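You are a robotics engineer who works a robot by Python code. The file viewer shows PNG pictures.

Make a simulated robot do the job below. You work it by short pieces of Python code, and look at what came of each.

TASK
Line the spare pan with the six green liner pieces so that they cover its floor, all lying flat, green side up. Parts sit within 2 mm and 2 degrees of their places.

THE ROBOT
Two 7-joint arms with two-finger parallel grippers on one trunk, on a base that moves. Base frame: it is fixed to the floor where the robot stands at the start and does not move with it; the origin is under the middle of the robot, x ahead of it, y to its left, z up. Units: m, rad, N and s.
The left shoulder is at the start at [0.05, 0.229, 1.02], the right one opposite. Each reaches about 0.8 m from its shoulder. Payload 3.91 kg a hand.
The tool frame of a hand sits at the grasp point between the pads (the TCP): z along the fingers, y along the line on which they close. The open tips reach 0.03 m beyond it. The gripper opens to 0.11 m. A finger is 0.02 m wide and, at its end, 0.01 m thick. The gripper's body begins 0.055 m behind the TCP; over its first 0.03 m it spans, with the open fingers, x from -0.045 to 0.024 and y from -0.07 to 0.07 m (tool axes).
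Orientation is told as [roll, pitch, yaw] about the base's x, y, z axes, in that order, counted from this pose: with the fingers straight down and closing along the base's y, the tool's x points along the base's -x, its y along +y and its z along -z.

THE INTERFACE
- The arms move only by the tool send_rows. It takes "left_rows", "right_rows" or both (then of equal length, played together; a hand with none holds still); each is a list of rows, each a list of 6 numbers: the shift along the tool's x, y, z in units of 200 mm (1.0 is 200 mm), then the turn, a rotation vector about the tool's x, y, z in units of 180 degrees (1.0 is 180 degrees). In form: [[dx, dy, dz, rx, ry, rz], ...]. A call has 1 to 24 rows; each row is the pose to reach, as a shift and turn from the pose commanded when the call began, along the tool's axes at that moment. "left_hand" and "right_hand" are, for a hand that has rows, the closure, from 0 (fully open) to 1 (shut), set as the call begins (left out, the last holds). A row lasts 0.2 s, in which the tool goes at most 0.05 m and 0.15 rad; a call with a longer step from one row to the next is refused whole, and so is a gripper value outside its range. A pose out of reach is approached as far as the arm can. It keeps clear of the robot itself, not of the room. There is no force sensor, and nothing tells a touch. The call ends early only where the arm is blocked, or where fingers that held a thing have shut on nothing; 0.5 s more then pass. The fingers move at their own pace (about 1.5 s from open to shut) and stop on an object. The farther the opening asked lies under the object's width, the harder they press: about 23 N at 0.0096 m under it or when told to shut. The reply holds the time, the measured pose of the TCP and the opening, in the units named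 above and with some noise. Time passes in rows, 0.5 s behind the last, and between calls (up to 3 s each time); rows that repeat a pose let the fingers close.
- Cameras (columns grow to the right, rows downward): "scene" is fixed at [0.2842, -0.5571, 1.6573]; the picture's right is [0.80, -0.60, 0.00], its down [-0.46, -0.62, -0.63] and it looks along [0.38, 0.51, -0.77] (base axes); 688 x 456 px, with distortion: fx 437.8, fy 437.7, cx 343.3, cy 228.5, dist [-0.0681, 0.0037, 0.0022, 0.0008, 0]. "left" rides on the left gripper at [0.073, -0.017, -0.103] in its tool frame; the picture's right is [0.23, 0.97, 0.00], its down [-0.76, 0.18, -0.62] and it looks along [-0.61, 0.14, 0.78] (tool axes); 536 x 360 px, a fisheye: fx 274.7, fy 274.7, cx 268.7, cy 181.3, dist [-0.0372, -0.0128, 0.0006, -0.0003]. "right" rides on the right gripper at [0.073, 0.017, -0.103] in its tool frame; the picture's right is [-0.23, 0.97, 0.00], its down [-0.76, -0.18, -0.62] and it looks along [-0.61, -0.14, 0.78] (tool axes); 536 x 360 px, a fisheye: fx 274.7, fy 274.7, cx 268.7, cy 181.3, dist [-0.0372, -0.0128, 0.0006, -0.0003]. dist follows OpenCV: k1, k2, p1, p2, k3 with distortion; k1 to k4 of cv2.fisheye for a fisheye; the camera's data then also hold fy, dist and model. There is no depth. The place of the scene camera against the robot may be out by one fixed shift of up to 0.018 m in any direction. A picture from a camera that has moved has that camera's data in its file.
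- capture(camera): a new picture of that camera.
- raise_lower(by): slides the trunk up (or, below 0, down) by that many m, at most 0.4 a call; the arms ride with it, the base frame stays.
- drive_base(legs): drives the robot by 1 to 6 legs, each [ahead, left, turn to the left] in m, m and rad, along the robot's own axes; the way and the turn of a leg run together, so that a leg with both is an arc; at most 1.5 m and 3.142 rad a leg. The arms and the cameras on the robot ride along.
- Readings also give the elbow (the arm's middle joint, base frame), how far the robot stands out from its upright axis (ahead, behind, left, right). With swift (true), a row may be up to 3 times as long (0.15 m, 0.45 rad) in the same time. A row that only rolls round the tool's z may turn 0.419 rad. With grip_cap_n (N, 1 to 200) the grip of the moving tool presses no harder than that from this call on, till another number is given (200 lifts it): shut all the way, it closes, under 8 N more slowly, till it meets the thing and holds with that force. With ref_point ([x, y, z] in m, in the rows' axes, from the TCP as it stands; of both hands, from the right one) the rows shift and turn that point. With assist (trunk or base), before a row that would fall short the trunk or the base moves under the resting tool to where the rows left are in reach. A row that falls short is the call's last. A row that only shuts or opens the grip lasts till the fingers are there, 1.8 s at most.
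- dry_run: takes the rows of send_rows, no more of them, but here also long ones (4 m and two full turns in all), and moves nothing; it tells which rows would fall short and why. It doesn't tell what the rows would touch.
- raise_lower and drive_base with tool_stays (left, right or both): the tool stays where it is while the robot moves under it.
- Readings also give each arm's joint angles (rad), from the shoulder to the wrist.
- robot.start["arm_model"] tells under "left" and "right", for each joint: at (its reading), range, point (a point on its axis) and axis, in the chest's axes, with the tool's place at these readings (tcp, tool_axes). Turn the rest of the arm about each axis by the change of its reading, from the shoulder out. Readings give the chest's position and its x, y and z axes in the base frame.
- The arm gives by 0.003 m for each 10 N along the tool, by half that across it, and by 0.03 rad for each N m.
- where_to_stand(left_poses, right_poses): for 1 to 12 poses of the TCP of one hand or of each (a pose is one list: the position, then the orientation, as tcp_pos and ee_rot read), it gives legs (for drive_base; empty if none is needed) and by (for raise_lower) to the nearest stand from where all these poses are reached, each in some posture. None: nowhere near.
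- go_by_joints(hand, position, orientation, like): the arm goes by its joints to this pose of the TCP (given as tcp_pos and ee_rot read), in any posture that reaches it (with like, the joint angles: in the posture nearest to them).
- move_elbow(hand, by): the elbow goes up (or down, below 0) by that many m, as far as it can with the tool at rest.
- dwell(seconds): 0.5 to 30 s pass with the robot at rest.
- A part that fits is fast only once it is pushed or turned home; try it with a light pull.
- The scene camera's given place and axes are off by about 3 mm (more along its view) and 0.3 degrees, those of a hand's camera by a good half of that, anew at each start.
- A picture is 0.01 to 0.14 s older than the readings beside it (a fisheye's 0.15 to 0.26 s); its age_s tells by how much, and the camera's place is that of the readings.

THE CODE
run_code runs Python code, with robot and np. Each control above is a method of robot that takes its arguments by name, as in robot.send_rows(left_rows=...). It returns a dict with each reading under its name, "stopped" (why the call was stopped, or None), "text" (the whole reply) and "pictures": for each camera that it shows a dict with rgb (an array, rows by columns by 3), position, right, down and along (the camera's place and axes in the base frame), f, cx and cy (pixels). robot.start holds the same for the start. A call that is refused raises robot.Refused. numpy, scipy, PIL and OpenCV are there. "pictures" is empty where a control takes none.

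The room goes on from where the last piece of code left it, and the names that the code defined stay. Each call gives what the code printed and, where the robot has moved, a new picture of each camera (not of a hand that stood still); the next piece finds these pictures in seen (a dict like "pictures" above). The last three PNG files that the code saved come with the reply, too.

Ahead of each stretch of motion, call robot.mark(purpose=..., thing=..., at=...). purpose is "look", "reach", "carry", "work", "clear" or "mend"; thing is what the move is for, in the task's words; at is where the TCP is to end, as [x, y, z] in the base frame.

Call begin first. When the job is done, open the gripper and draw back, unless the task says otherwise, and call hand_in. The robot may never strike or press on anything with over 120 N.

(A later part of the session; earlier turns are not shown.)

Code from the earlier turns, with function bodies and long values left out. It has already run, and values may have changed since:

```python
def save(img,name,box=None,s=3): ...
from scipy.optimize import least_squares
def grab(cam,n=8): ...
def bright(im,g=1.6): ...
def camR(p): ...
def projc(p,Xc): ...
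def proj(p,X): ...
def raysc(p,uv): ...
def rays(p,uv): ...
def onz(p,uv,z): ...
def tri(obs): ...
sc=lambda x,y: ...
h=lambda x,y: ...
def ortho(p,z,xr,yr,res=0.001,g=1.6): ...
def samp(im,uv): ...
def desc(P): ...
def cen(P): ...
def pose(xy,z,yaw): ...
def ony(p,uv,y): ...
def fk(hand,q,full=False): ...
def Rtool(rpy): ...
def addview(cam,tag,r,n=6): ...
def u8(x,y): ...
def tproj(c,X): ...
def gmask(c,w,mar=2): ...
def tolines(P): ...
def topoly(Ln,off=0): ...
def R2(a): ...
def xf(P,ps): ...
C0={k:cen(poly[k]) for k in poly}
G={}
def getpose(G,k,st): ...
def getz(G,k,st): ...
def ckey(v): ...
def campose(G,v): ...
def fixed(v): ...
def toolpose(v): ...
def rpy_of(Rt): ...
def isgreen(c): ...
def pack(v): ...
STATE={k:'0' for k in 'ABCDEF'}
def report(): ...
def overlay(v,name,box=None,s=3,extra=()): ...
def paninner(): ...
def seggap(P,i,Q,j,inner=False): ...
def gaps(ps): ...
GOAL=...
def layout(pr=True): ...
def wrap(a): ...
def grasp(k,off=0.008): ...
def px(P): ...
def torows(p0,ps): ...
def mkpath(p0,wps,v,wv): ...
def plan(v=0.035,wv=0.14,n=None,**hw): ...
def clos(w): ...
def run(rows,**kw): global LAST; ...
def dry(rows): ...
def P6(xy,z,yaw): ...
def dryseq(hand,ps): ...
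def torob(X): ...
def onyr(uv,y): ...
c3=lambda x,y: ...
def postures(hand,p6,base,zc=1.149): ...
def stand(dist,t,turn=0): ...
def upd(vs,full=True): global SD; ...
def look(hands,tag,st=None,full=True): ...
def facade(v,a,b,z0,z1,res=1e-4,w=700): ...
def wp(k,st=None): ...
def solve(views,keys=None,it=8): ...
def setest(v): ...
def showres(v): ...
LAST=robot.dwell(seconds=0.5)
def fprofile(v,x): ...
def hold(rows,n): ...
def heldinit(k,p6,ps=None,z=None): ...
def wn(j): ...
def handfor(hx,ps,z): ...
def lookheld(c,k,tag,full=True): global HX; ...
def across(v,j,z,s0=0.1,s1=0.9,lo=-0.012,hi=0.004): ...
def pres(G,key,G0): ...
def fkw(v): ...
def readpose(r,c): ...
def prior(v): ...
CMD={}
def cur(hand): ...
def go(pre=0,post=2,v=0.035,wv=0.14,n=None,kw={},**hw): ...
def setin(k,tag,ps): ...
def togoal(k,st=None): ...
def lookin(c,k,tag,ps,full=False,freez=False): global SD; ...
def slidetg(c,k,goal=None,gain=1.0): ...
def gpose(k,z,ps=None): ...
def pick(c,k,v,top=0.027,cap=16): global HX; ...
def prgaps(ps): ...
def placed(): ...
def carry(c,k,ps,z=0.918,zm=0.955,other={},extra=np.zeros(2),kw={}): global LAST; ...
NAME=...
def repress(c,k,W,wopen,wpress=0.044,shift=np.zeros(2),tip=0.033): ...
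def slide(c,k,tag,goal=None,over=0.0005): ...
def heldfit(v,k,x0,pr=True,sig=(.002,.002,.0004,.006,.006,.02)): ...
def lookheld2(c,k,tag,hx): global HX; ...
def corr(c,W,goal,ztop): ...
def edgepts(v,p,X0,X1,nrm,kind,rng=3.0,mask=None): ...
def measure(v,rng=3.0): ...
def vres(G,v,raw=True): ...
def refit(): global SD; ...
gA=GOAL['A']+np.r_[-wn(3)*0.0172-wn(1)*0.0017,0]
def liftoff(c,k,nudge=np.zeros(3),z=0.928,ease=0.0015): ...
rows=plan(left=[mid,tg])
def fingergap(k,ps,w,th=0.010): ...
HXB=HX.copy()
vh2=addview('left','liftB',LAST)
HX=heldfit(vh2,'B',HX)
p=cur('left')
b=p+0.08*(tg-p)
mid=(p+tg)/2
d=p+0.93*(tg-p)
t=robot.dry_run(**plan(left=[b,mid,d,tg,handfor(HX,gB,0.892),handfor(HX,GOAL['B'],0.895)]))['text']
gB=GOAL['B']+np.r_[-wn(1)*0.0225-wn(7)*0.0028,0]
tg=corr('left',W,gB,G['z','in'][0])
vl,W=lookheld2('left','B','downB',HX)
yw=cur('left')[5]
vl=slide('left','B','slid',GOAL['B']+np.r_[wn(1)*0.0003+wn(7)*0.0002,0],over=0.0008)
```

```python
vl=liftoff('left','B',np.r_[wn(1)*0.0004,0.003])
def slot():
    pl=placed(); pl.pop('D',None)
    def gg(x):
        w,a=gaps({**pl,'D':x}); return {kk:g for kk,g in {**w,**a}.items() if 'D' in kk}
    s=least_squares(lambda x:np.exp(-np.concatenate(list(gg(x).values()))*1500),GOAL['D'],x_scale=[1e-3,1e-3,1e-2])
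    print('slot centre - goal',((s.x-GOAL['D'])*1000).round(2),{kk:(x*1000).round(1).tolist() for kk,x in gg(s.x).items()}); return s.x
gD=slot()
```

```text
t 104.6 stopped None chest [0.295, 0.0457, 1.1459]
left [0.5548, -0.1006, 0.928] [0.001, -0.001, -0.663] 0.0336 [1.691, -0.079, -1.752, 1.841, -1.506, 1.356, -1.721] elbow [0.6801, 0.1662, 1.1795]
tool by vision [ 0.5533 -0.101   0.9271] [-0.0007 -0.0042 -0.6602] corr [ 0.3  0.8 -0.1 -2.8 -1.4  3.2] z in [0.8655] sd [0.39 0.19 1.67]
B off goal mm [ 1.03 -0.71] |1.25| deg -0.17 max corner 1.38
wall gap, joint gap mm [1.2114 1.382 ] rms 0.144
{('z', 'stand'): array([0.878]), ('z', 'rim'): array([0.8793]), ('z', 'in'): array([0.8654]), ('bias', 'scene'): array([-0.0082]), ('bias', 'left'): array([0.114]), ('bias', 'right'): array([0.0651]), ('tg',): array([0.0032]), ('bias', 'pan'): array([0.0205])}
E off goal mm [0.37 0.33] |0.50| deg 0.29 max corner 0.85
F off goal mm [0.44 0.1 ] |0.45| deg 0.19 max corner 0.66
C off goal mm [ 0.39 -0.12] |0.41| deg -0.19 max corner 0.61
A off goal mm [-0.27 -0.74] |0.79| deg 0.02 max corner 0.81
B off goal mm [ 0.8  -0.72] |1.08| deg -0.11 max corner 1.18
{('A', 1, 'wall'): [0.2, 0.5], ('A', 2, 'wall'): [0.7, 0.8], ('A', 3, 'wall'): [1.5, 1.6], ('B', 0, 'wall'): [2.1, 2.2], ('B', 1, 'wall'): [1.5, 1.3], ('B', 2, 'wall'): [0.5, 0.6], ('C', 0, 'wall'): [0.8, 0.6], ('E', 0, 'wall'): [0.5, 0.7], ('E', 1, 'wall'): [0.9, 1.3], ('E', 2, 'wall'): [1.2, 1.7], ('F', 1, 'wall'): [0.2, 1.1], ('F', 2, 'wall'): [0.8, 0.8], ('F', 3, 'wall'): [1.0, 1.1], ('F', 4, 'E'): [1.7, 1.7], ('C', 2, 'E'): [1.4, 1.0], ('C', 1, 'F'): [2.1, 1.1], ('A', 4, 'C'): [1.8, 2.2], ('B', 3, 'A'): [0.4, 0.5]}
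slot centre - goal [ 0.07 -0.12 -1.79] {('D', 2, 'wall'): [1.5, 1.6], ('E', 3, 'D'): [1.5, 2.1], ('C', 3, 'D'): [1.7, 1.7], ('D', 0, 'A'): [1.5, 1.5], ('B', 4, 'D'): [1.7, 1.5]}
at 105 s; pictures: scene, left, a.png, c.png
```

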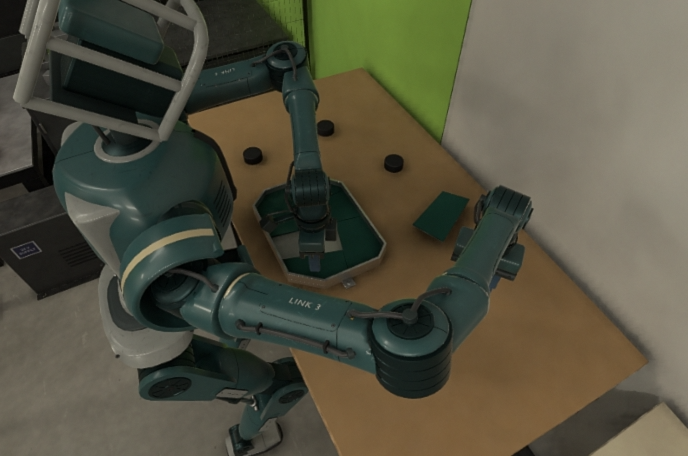

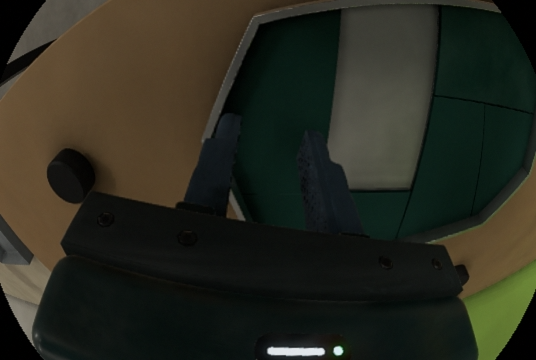

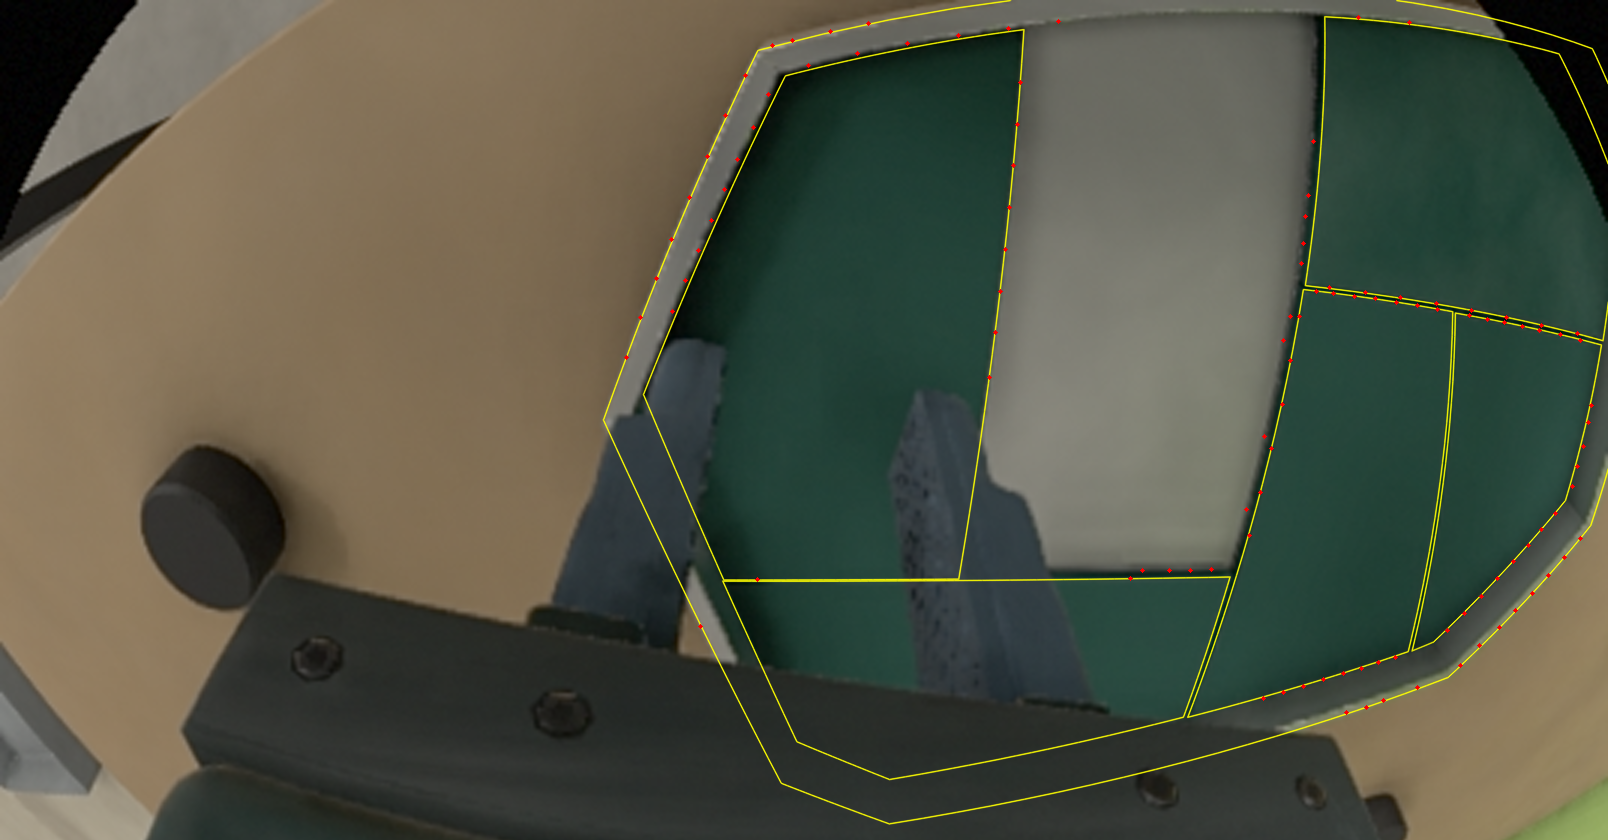

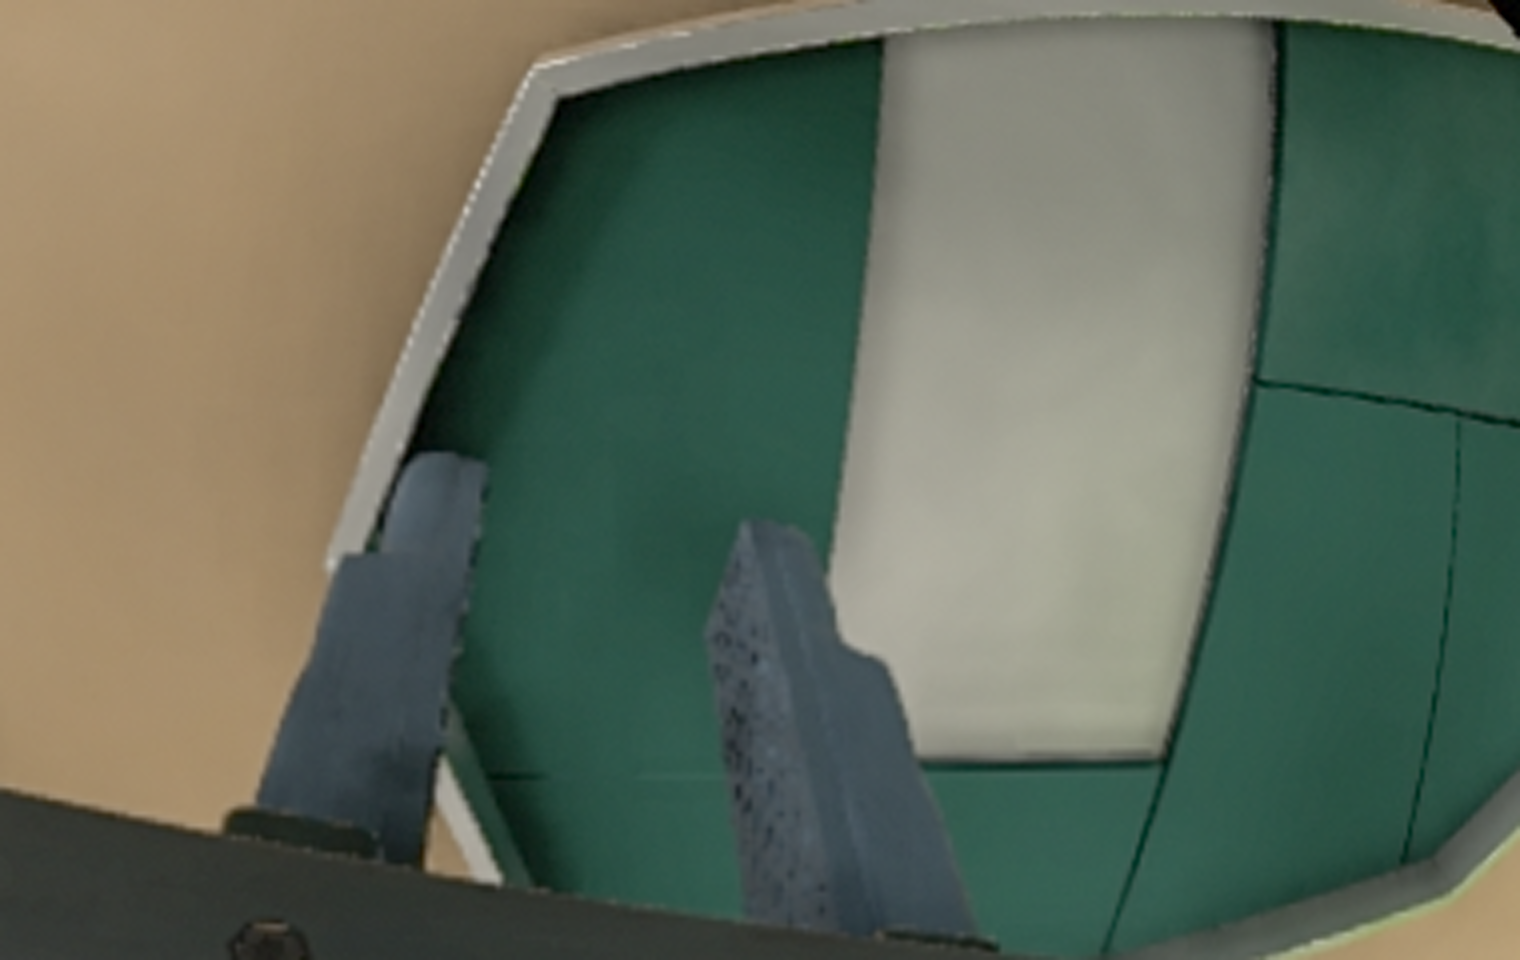

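```python
setest(vl); pl=cur('left'); parkl=P6((0.63,0.25),1.06,pl[5]); a=pl+0.15*(parkl-pl); a[2]=0.97
tg=gpose('D',0.936); pr_=cur('right'); mid=(pr_+tg)/2; mid[2]=0.965
rows=plan(left=[a,parkl],right=[mid,tg]); t=robot.dry_run(**rows)['text']; print(len(rows['left_rows']),t)
assert 'every row' in t
robot.mark(purpose='reach',thing=NAME['D'],at=gpose('D',0.907)[:3].tolist())
go(left=[a,parkl],right=[mid,tg],kw=dict(right_hand=clos(0.087)))
vl,vr=look(['left','right'],'hoverD'); refit(); print(*desc(topoly(G['sh','D']))); gD=slot()
overlay(vl,'a.png',(0,0,400,240),4);overlay(vr,'b.png',(0,0,536,280),3)
```

```text
13 every row is in reach
t 107.8 stopped None chest [0.2974, 0.0463, 1.1484]
left [0.6298, 0.2504, 1.0605] [0.001, -0.001, -0.663] 0.0336 [1.901, 1.274, -1.494, 2.379, -1.216, 1.766, -2.48] elbow [0.5429, 0.5296, 1.184]
right [0.8859, -0.1538, 0.9359] [-0.005, -0.006, -2.834] 0.0875 [1.662, 0.094, -1.939, 0.73, -1.234, 1.408, 0.103] elbow [0.6081, -0.2552, 1.1683]
  left read-cmd [ 0.9  0.1  0.7  0.4 -1.1 -3.8]
  right read-cmd [ 1.9  0.1  0.  -4.4 -5.  -0.4]
left tool by vision [0.6301 0.2503 1.0616] [ 0.0017 -0.0014 -0.6628] corr [-1.   0.1  0.8  0.9 -1.   1.2]
right tool by vision [ 0.8854 -0.1525  0.9348] [-0.0051 -0.0023 -2.8376] corr [-1.3  0.5 -1.   1.5 -2.4 -2.1]
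wall gap, joint gap mm [1.1741 1.3555] rms 0.142
{('z', 'stand'): array([0.878]), ('z', 'rim'): array([0.8793]), ('z', 'in'): array([0.8653]), ('bias', 'scene'): array([-0.0223]), ('bias', 'left'): array([0.0936]), ('bias', 'right'): array([0.044]), ('tg',): array([0.0032]), ('bias', 'pan'): array([0.0415])}
E off goal mm [0.39 0.38] |0.54| deg 0.27 max corner 0.86
F off goal mm [0.54 0.14] |0.55| deg 0.18 max corner 0.76
C off goal mm [ 0.44 -0.08] |0.44| deg -0.20 max corner 0.65
A off goal mm [-0.28 -0.71] |0.76| deg 0.05 max corner 0.81
B off goal mm [ 0.83 -0.6 ] |1.02| deg -0.04 max corner 1.05
{('A', 1, 'wall'): [0.2, 0.5], ('A', 2, 'wall'): [0.7, 0.8], ('A', 3, 'wall'): [1.5, 1.6], ('B', 0, 'wall'): [2.1, 2.2], ('B', 1, 'wall'): [1.5, 1.3], ('B', 2, 'wall'): [0.6, 0.7], ('C', 0, 'wall'): [0.8, 0.5], ('E', 0, 'wall'): [0.5, 0.6], ('E', 1, 'wall'): [0.8, 1.2], ('E', 2, 'wall'): [1.1, 1.7], ('F', 1, 'wall'): [0.1, 0.9], ('F', 2, 'wall'): [0.6, 0.6], ('F', 3, 'wall'): [0.9, 1.0], ('F', 4, 'E'): [1.7, 1.7], ('C', 2, 'E'): [1.4, 1.0], ('C', 1, 'F'): [2.1, 1.1], ('A', 4, 'C'): [1.8, 2.2], ('B', 3, 'A'): [0.4, 0.5]}
len [ 81.1 155.5  68.5 137.2] ang [ 89.4  85.   79.9 105.7] dir [ -74.6   20.4  120.5 -165.2] area 108.1
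slot centre - goal [ 0.09 -0.04 -1.28] {('D', 2, 'wall'): [1.4, 1.5], ('E', 3, 'D'): [1.5, 2.0], ('C', 3, 'D'): [1.7, 1.6], ('D', 0, 'A'): [1.5, 1.4], ('B', 4, 'D'): [1.5, 1.5]}
at 108 s; pictures: scene, right, left, a.png, b.png
```

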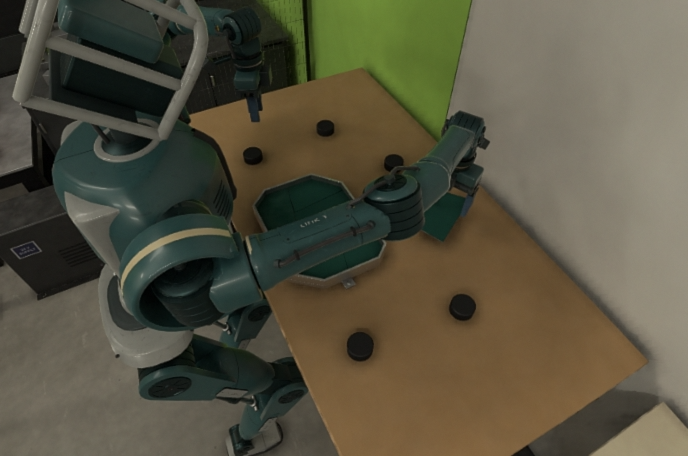

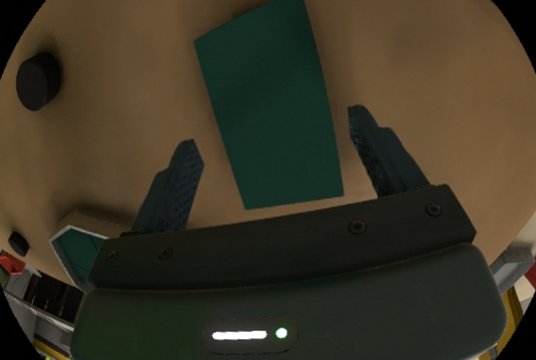

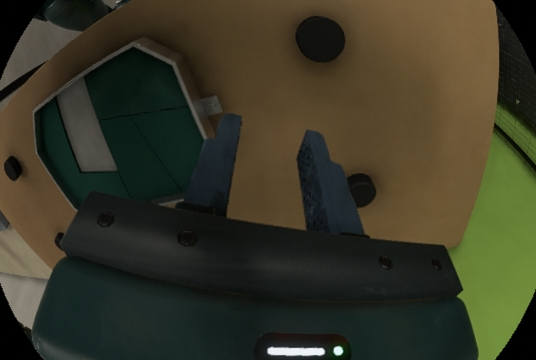

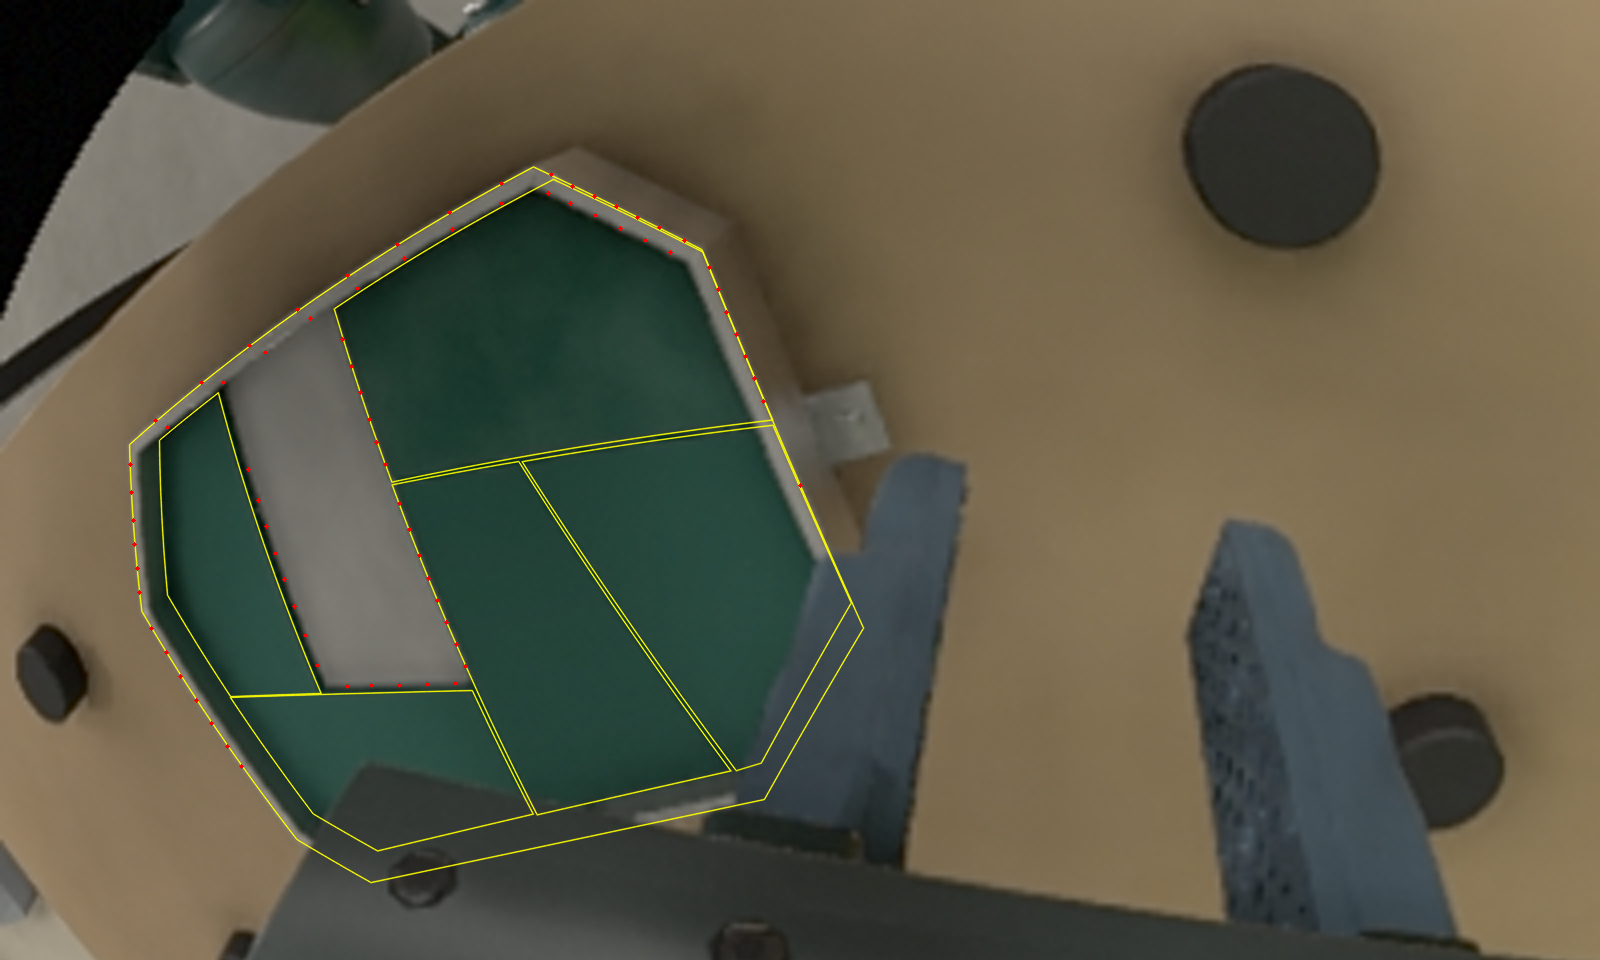

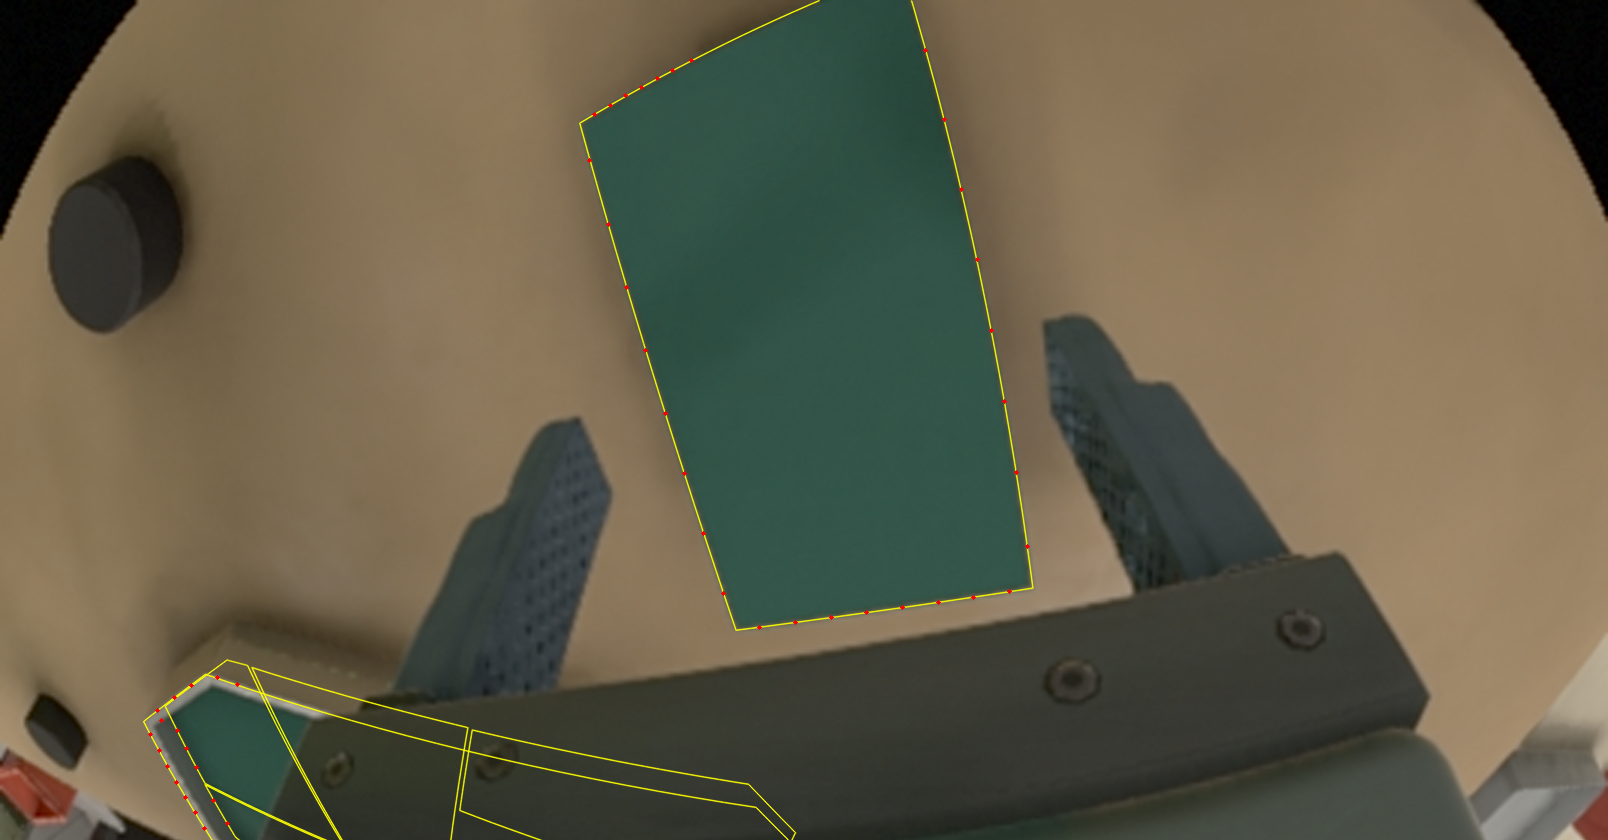

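```python
vh=pick('right','D',vr,top=0.0292)
assert abs(LAST['right_gripper_width']-grasp('D')['w'])<0.0025 and -0.0305<HX[2]<-0.0275
HXD=HX.copy()
robot.mark(purpose='carry',thing=NAME['D'],at=handfor(HX,gD,0.899)[:3].tolist())
tg=cur('right');tg[2]+=0.008
go(right=[tg],v=0.006,post=1)
vh2=addview('right','liftD',LAST); HX=heldfit(vh2,'D',HX)
assert np.abs(HX-HXD)[:3].max()<0.0008 and np.abs(HX-HXD)[3:].max()<0.015
HXD=HX.copy(); del STATE['D']
p=cur('right'); tg=handfor(HX,gD,0.922); b=p+0.1*(tg-p); b[2]=0.935; mid=(p+tg)/2; mid[2]=0.945; print(np.degrees([p[5],tg[5]]))
t=robot.dry_run(**plan(right=[b,mid,tg,handfor(HX,gD,0.898)]))['text']; print(t)
assert 'every row' in t
go(right=[b,mid,tg])
vr,W=lookheld2('right','D','overD',HXD)
overlay(vr,'a.png',(0,0,536,280),3,[(xf(topoly(G['sh','D']),W[[0,1,5]]),W[2])]); save(bright(vr['rgbf']*1.5,1.6),'c.png',(80,0,480,240),4)
```

```text
t 108.8 stopped None chest [0.2974, 0.0464, 1.1484]
right [0.8857, -0.1536, 0.9075] [-0.005, -0.006, -2.832] 0.0875 [1.613, 0.089, -1.948, 0.714, -1.251, 1.367, 0.094] elbow [0.6081, -0.2527, 1.154]
  right read-cmd [ 1.5 -0.8  0.9 -4.6 -5.4  0.3]
t 110.4 stopped None chest [0.2974, 0.0464, 1.1484]
right [0.8857, -0.1535, 0.9075] [-0.005, -0.006, -2.832] 0.0746 [1.613, 0.089, -1.95, 0.714, -1.251, 1.367, 0.094] elbow [0.6081, -0.2527, 1.154]
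held D [ 10.25  -3.75 -29.5 ] [  0.02  -0.08 162.57] sd [0.03 0.07 0.16 7.71 3.22 0.67] edges [0 8 8 8] mad 0.023
expected [  9.96  -3.73 -29.  ] 162.39 w 0.07415281614062681
t 111.5 stopped None chest [0.2975, 0.0464, 1.1484]
right [0.8857, -0.1535, 0.9164] [-0.005, -0.006, -2.832] 0.0746 [1.63, 0.096, -1.944, 0.731, -1.248, 1.379, 0.103] elbow [0.6072, -0.2547, 1.1603]
  right read-cmd [ 0.9 -0.4  1.7 -4.7 -5.8 -0. ]
held D [ 10.3   -3.77 -29.54] [  0.    -0.09 162.56] sd [0.03 0.05 0.13 5.65 2.79 0.65] edges [0 8 8 8] mad 0.024
[-162.3851  -22.5847]
every row is in reach
t 116.0 stopped None chest [0.2975, 0.0463, 1.1488]
right [0.5762, -0.0262, 0.9237] [-0.002, 0.005, -0.393] 0.0746 [1.796, 0.295, -1.888, 2.176, -1.527, 1.243, -1.093] elbow [0.5826, -0.3129, 1.2085]
  right read-cmd [ 1.1 -1.2  2.4 -1.1  4.3  2.1]
no held fit need at least one array to concatenate
tool by vision [ 0.5759 -0.0265  0.9247 -0.0013  0.0041 -0.3927] corr [-1.3  0.4  0.3 -0.3 -0.1 -0.7]
plate [ 0.5839 -0.0339  0.8951] [  0.1474  -0.294  140.0533] to goal mm/deg [-0.21 -0.87] 0.01
{('D', 2, 'wall'): [1.2, 1.4], ('E', 3, 'D'): [2.5, 2.9], ('C', 3, 'D'): [2.6, 2.4], ('D', 0, 'A'): [1.4, 1.4], ('B', 4, 'D'): [0.8, 0.5]}
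at 116 s; pictures: scene, right, a.png, c.png
```

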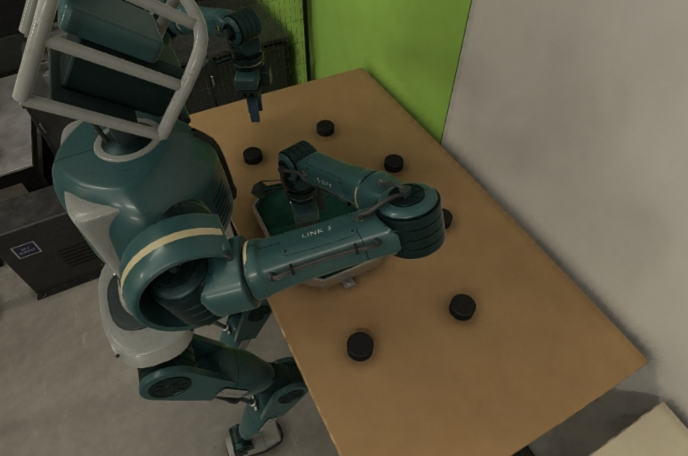

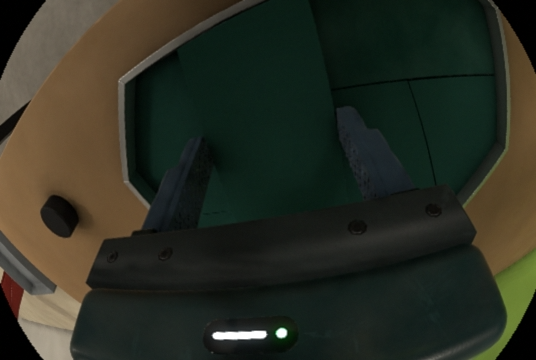

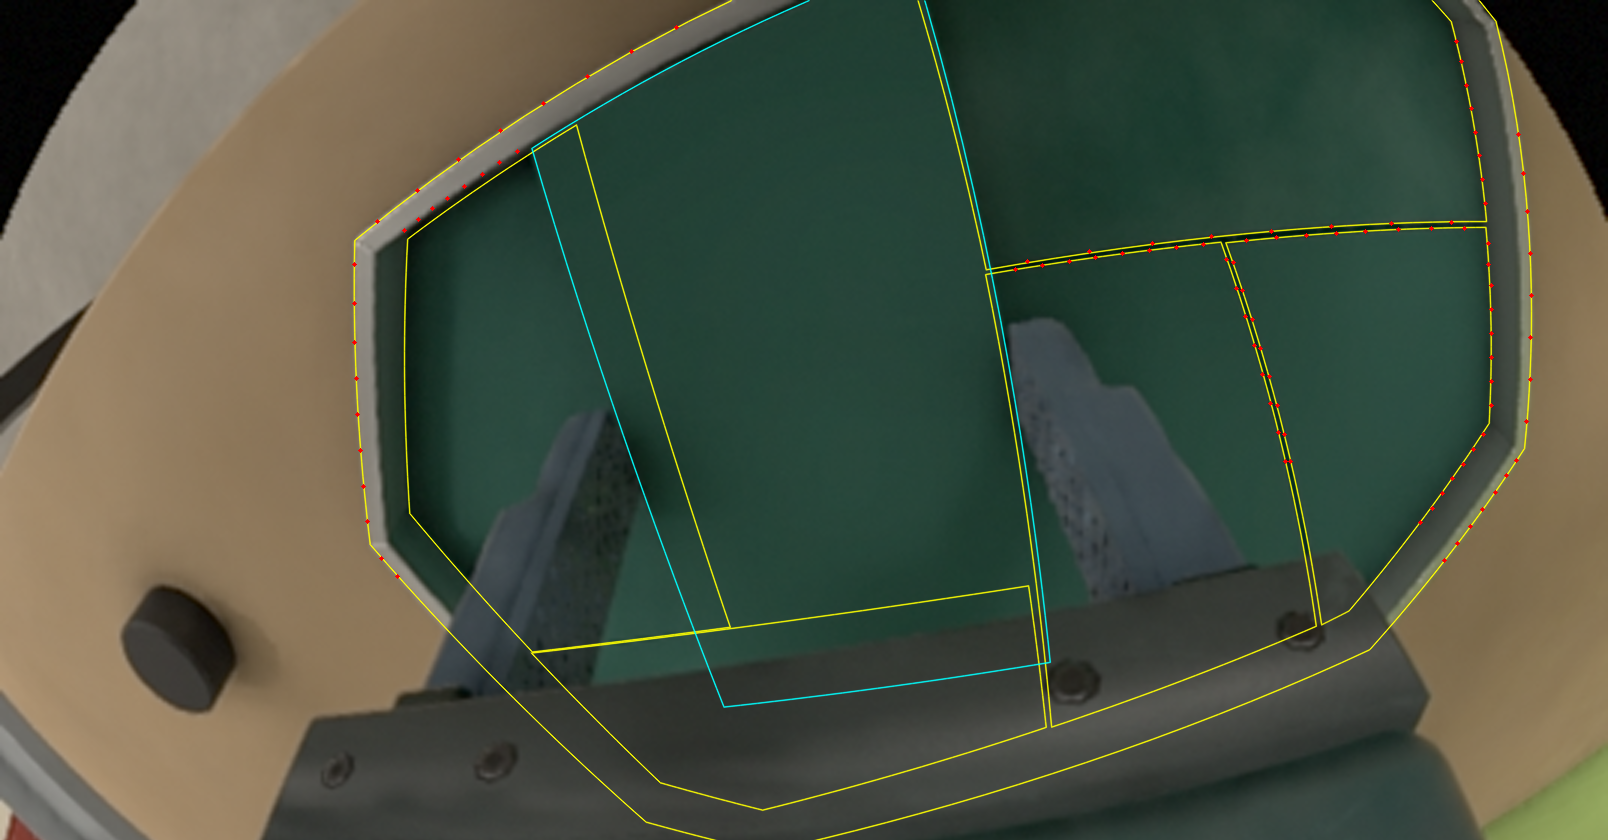

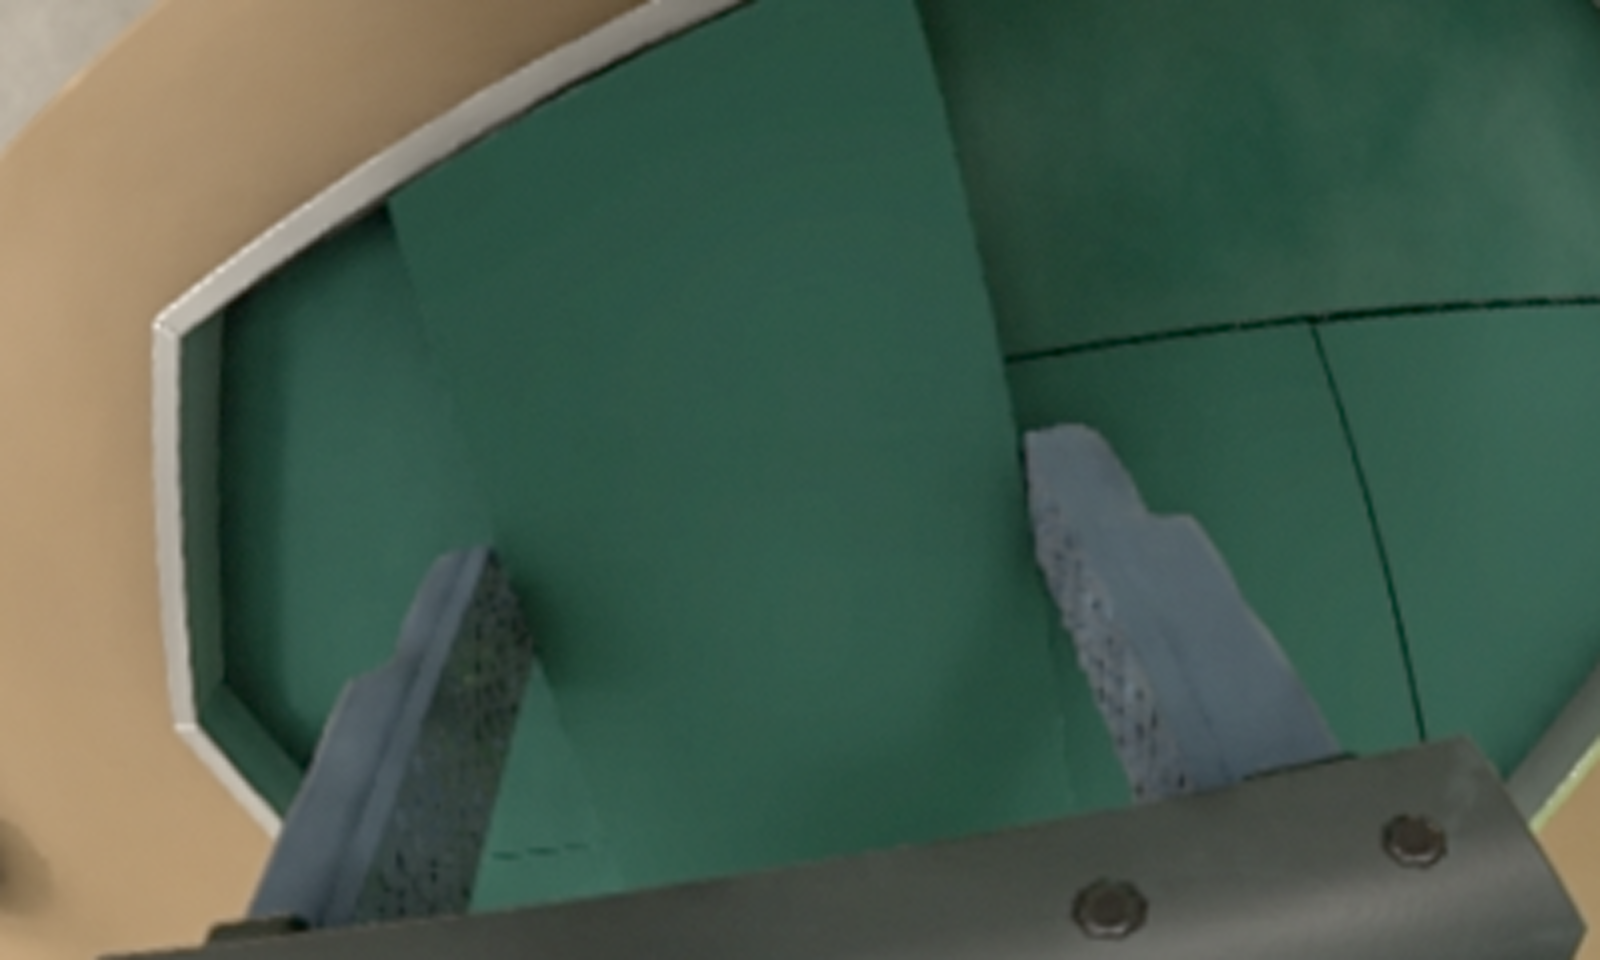

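```python
vr['mask']=vh2['mask']
_heldfit=heldfit
def heldfit(v,k,x0,**kw):
    if k=='D': v['mask']=vh2['mask']; return x0
    return _heldfit(v,k,x0,**kw)
tg=corr('right',W,gD+np.r_[-wn(7)*0.0003,0],G['z','in'][0]+0.0078)
a=tg.copy(); a[2]+=0.012
go(right=[a,tg],v=0.007)
vr,W=lookheld2('right','D','nearD',HXD)
overlay(vr,'a.png',(0,0,536,280),3,[(xf(topoly(G['sh','D']),W[[0,1,5]]),W[2])]); save(bright(vr['rgbf']*1.5,1.6),'c.png',(80,0,480,240),4)
```

```text
t 117.5 stopped None chest [0.2975, 0.0464, 1.1488]
right [0.5763, -0.0257, 0.9017] [-0.002, 0.005, -0.393] 0.0746 [1.752, 0.279, -1.93, 2.162, -1.59, 1.216, -1.075] elbow [0.5841, -0.3078, 1.1956]
  right read-cmd [ 0.5 -1.1  2.3 -0.8  5.4  1.6]
tool by vision [ 0.576  -0.0256  0.9022 -0.002   0.0052 -0.3937] corr [-1.1  0.4 -0.1 -1.2  0.3  0.3]
plate [ 0.5839 -0.033   0.8727] [  0.2033  -0.3444 139.9986] to goal mm/deg [-0.11 -0.04] -0.05
{('D', 2, 'wall'): [1.2, 1.4], ('E', 3, 'D'): [1.6, 2.1], ('C', 3, 'D'): [1.7, 1.7], ('D', 0, 'A'): [1.7, 1.6], ('B', 4, 'D'): [1.5, 1.4]}
at 118 s; pictures: scene, right, a.png, c.png
```

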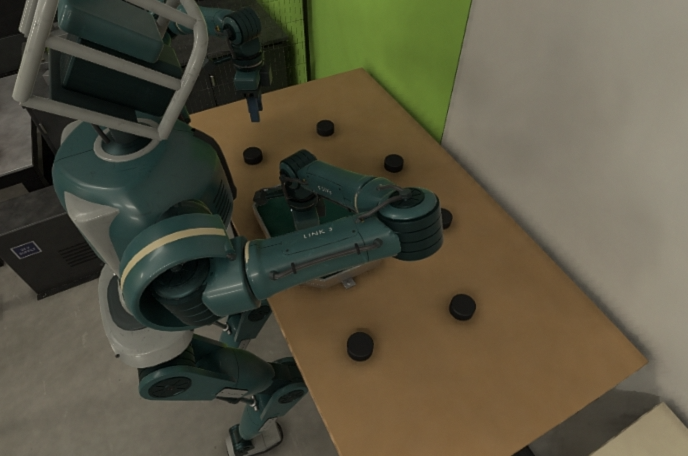

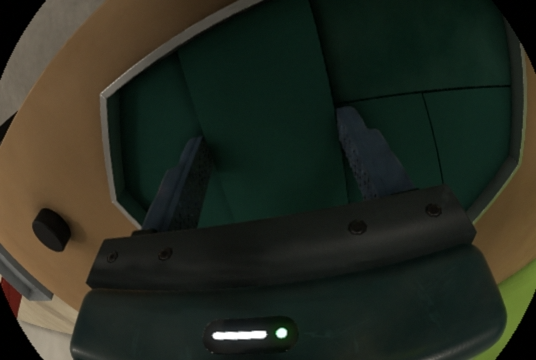

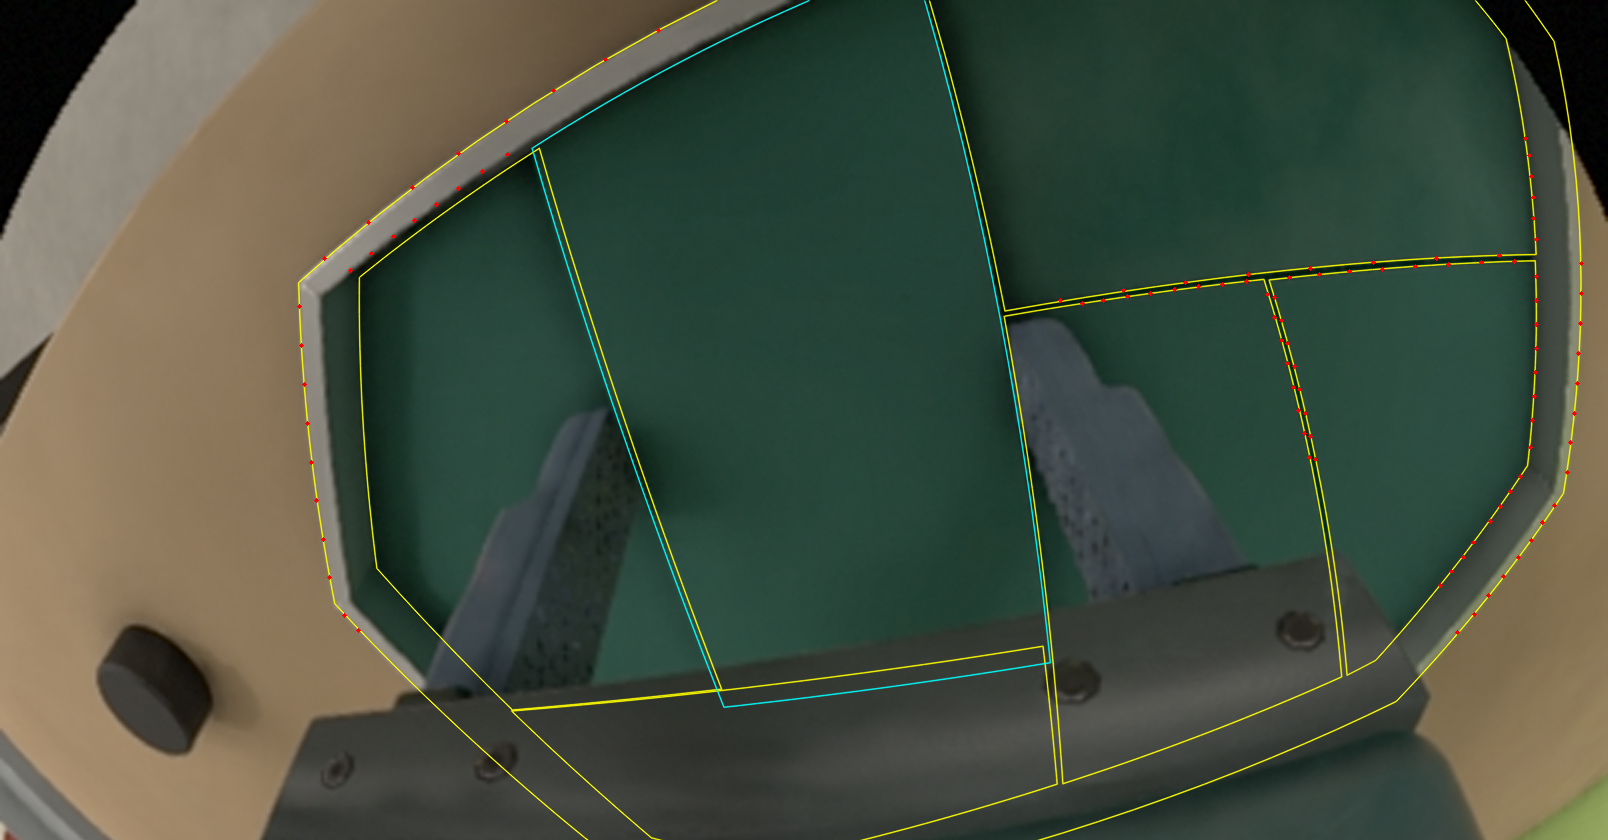

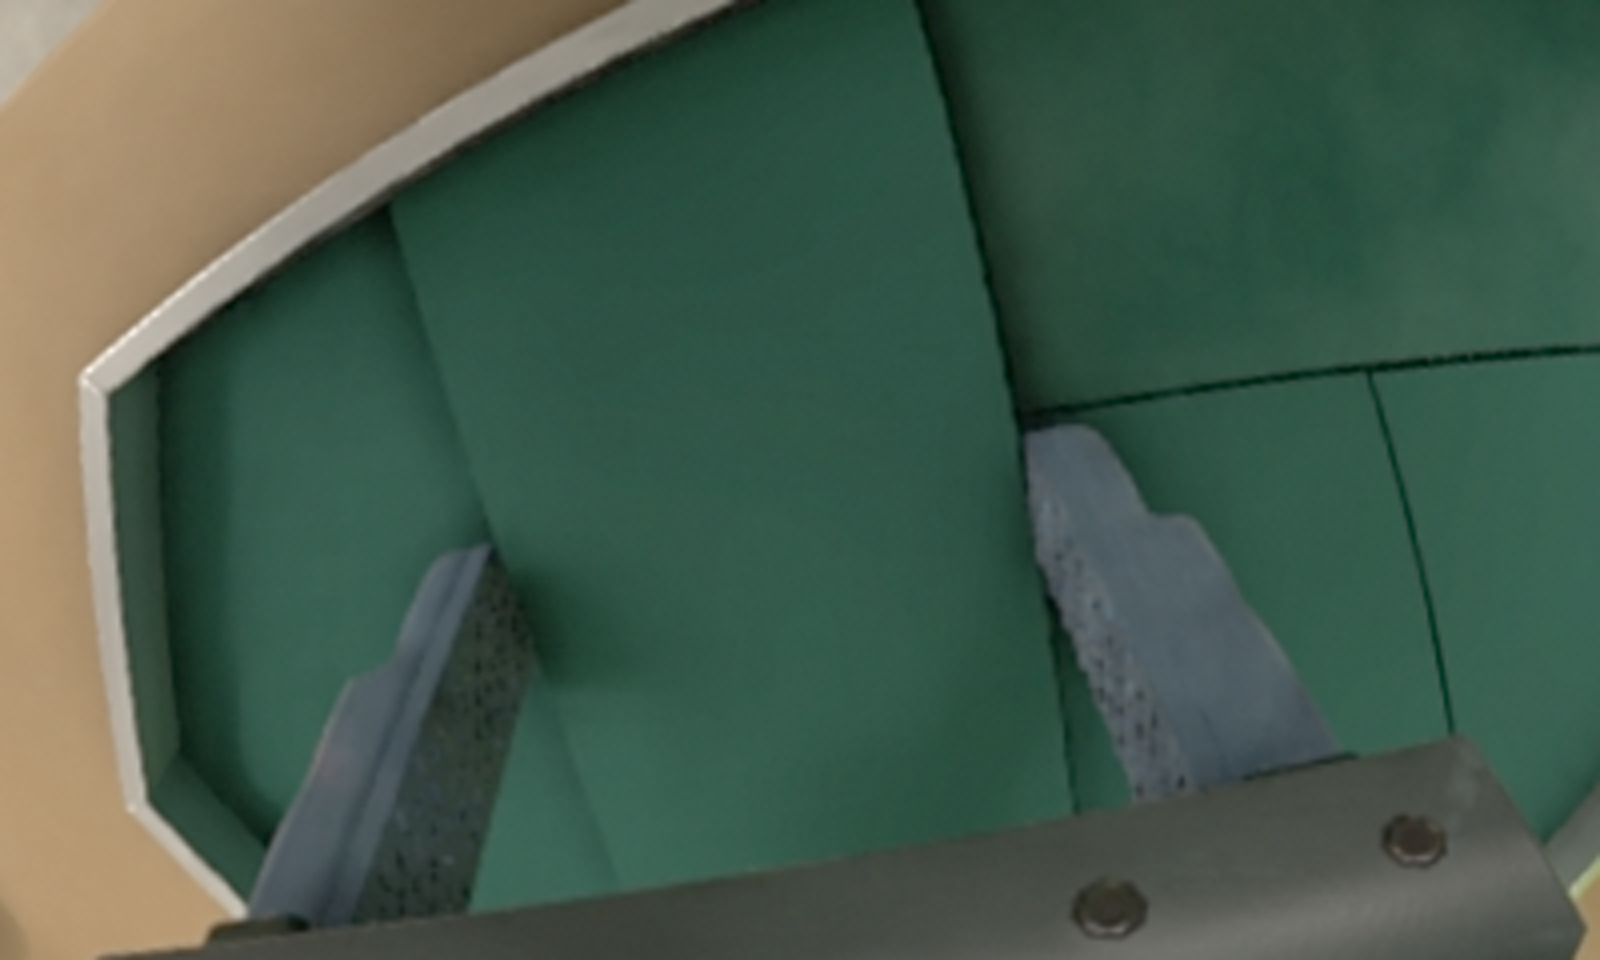

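```python
tg=cur('right'); tg[2]-=0.0032
go(right=[tg],n=1,post=1)
tg=cur('right'); tg[2]=0.975
robot.mark(purpose='clear',thing=NAME['D'],at=tg[:3].tolist())
go(right=[tg],pre=3,v=0.02,kw=dict(right_hand=0.0))
vr=lookin('right','D','finD',gD); refit()
overlay(vr,'a.png',(0,0,536,280),3);save(bright(vr['rgbf']*1.6,1.5),'c.png',(120,0,500,220),4)
```

```text
t 118.0 stopped None chest [0.2975, 0.0464, 1.1488]
right [0.5765, -0.0259, 0.8987] [-0.002, 0.004, -0.393] 0.0746 [1.745, 0.276, -1.937, 2.159, -1.6, 1.213, -1.073] elbow [0.5878, -0.3073, 1.1956]
  right read-cmd [ 0.5 -1.2  2.  -1.8  4.8  1.9]
t 121.0 stopped None chest [0.2958, 0.047, 1.1503]
right [0.5766, -0.0263, 0.9779] [-0.002, 0.004, -0.393] 0.1098 [1.887, 0.325, -1.78, 2.178, -1.375, 1.316, -1.133] elbow [0.5684, -0.3178, 1.2401]
  right read-cmd [ 0.  -1.2  3.1 -0.7  4.   1.7]
tool by vision [ 0.5761 -0.0255  0.9774] [-0.0011  0.0043 -0.3932] corr [-0.5  0.6 -0.7 -0.3  0.4  0.7] z in [0.8653] sd [1.24 0.52 1.87]
D off goal mm [-1.72  0.65] |1.84| deg -0.07 max corner 1.90
wall gap, joint gap mm [1.1853 1.3613] rms 0.134
{('z', 'stand'): array([0.8781]), ('z', 'rim'): array([0.8793]), ('z', 'in'): array([0.8654]), ('bias', 'scene'): array([-0.0168]), ('bias', 'left'): array([0.1029]), ('bias', 'right'): array([0.0676]), ('tg',): array([0.0032]), ('bias', 'pan'): array([0.0564])}
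E off goal mm [0.41 0.4 ] |0.57| deg 0.24 max corner 0.85
F off goal mm [0.58 0.19] |0.61| deg 0.15 max corner 0.79
C off goal mm [ 0.42 -0.04] |0.43| deg -0.19 max corner 0.61
A off goal mm [-0.26 -0.67] |0.72| deg 0.05 max corner 0.76
B off goal mm [ 0.76 -0.71] |1.04| deg -0.13 max corner 1.15
D off goal mm [-1.98  0.76] |2.12| deg -0.06 max corner 2.17
{('A', 1, 'wall'): [0.2, 0.6], ('A', 2, 'wall'): [0.7, 0.8], ('A', 3, 'wall'): [1.5, 1.6], ('B', 0, 'wall'): [2.1, 2.2], ('B', 1, 'wall'): [1.5, 1.2], ('B', 2, 'wall'): [0.5, 0.6], ('C', 0, 'wall'): [0.8, 0.6], ('D', 2, 'wall'): [-0.8, -0.6], ('E', 0, 'wall'): [0.5, 0.6], ('E', 1, 'wall'): [0.9, 1.2], ('E', 2, 'wall'): [1.2, 1.7], ('F', 1, 'wall'): [0.1, 0.9], ('F', 2, 'wall'): [0.6, 0.6], ('F', 3, 'wall'): [0.8, 1.0], ('F', 4, 'E'): [1.7, 1.7], ('C', 2, 'E'): [1.4, 1.1], ('C', 1, 'F'): [2.0, 1.2], ('E', 3, 'D'): [1.5, 1.9], ('C', 3, 'D'): [1.6, 1.6], ('A', 4, 'C'): [1.8, 2.1], ('D', 0, 'A'): [3.7, 3.6], ('B', 3, 'A'): [0.5, 0.5], ('B', 4, 'D'): [1.6, 1.4]}
at 121 s; pictures: scene, right, a.png, c.png
```

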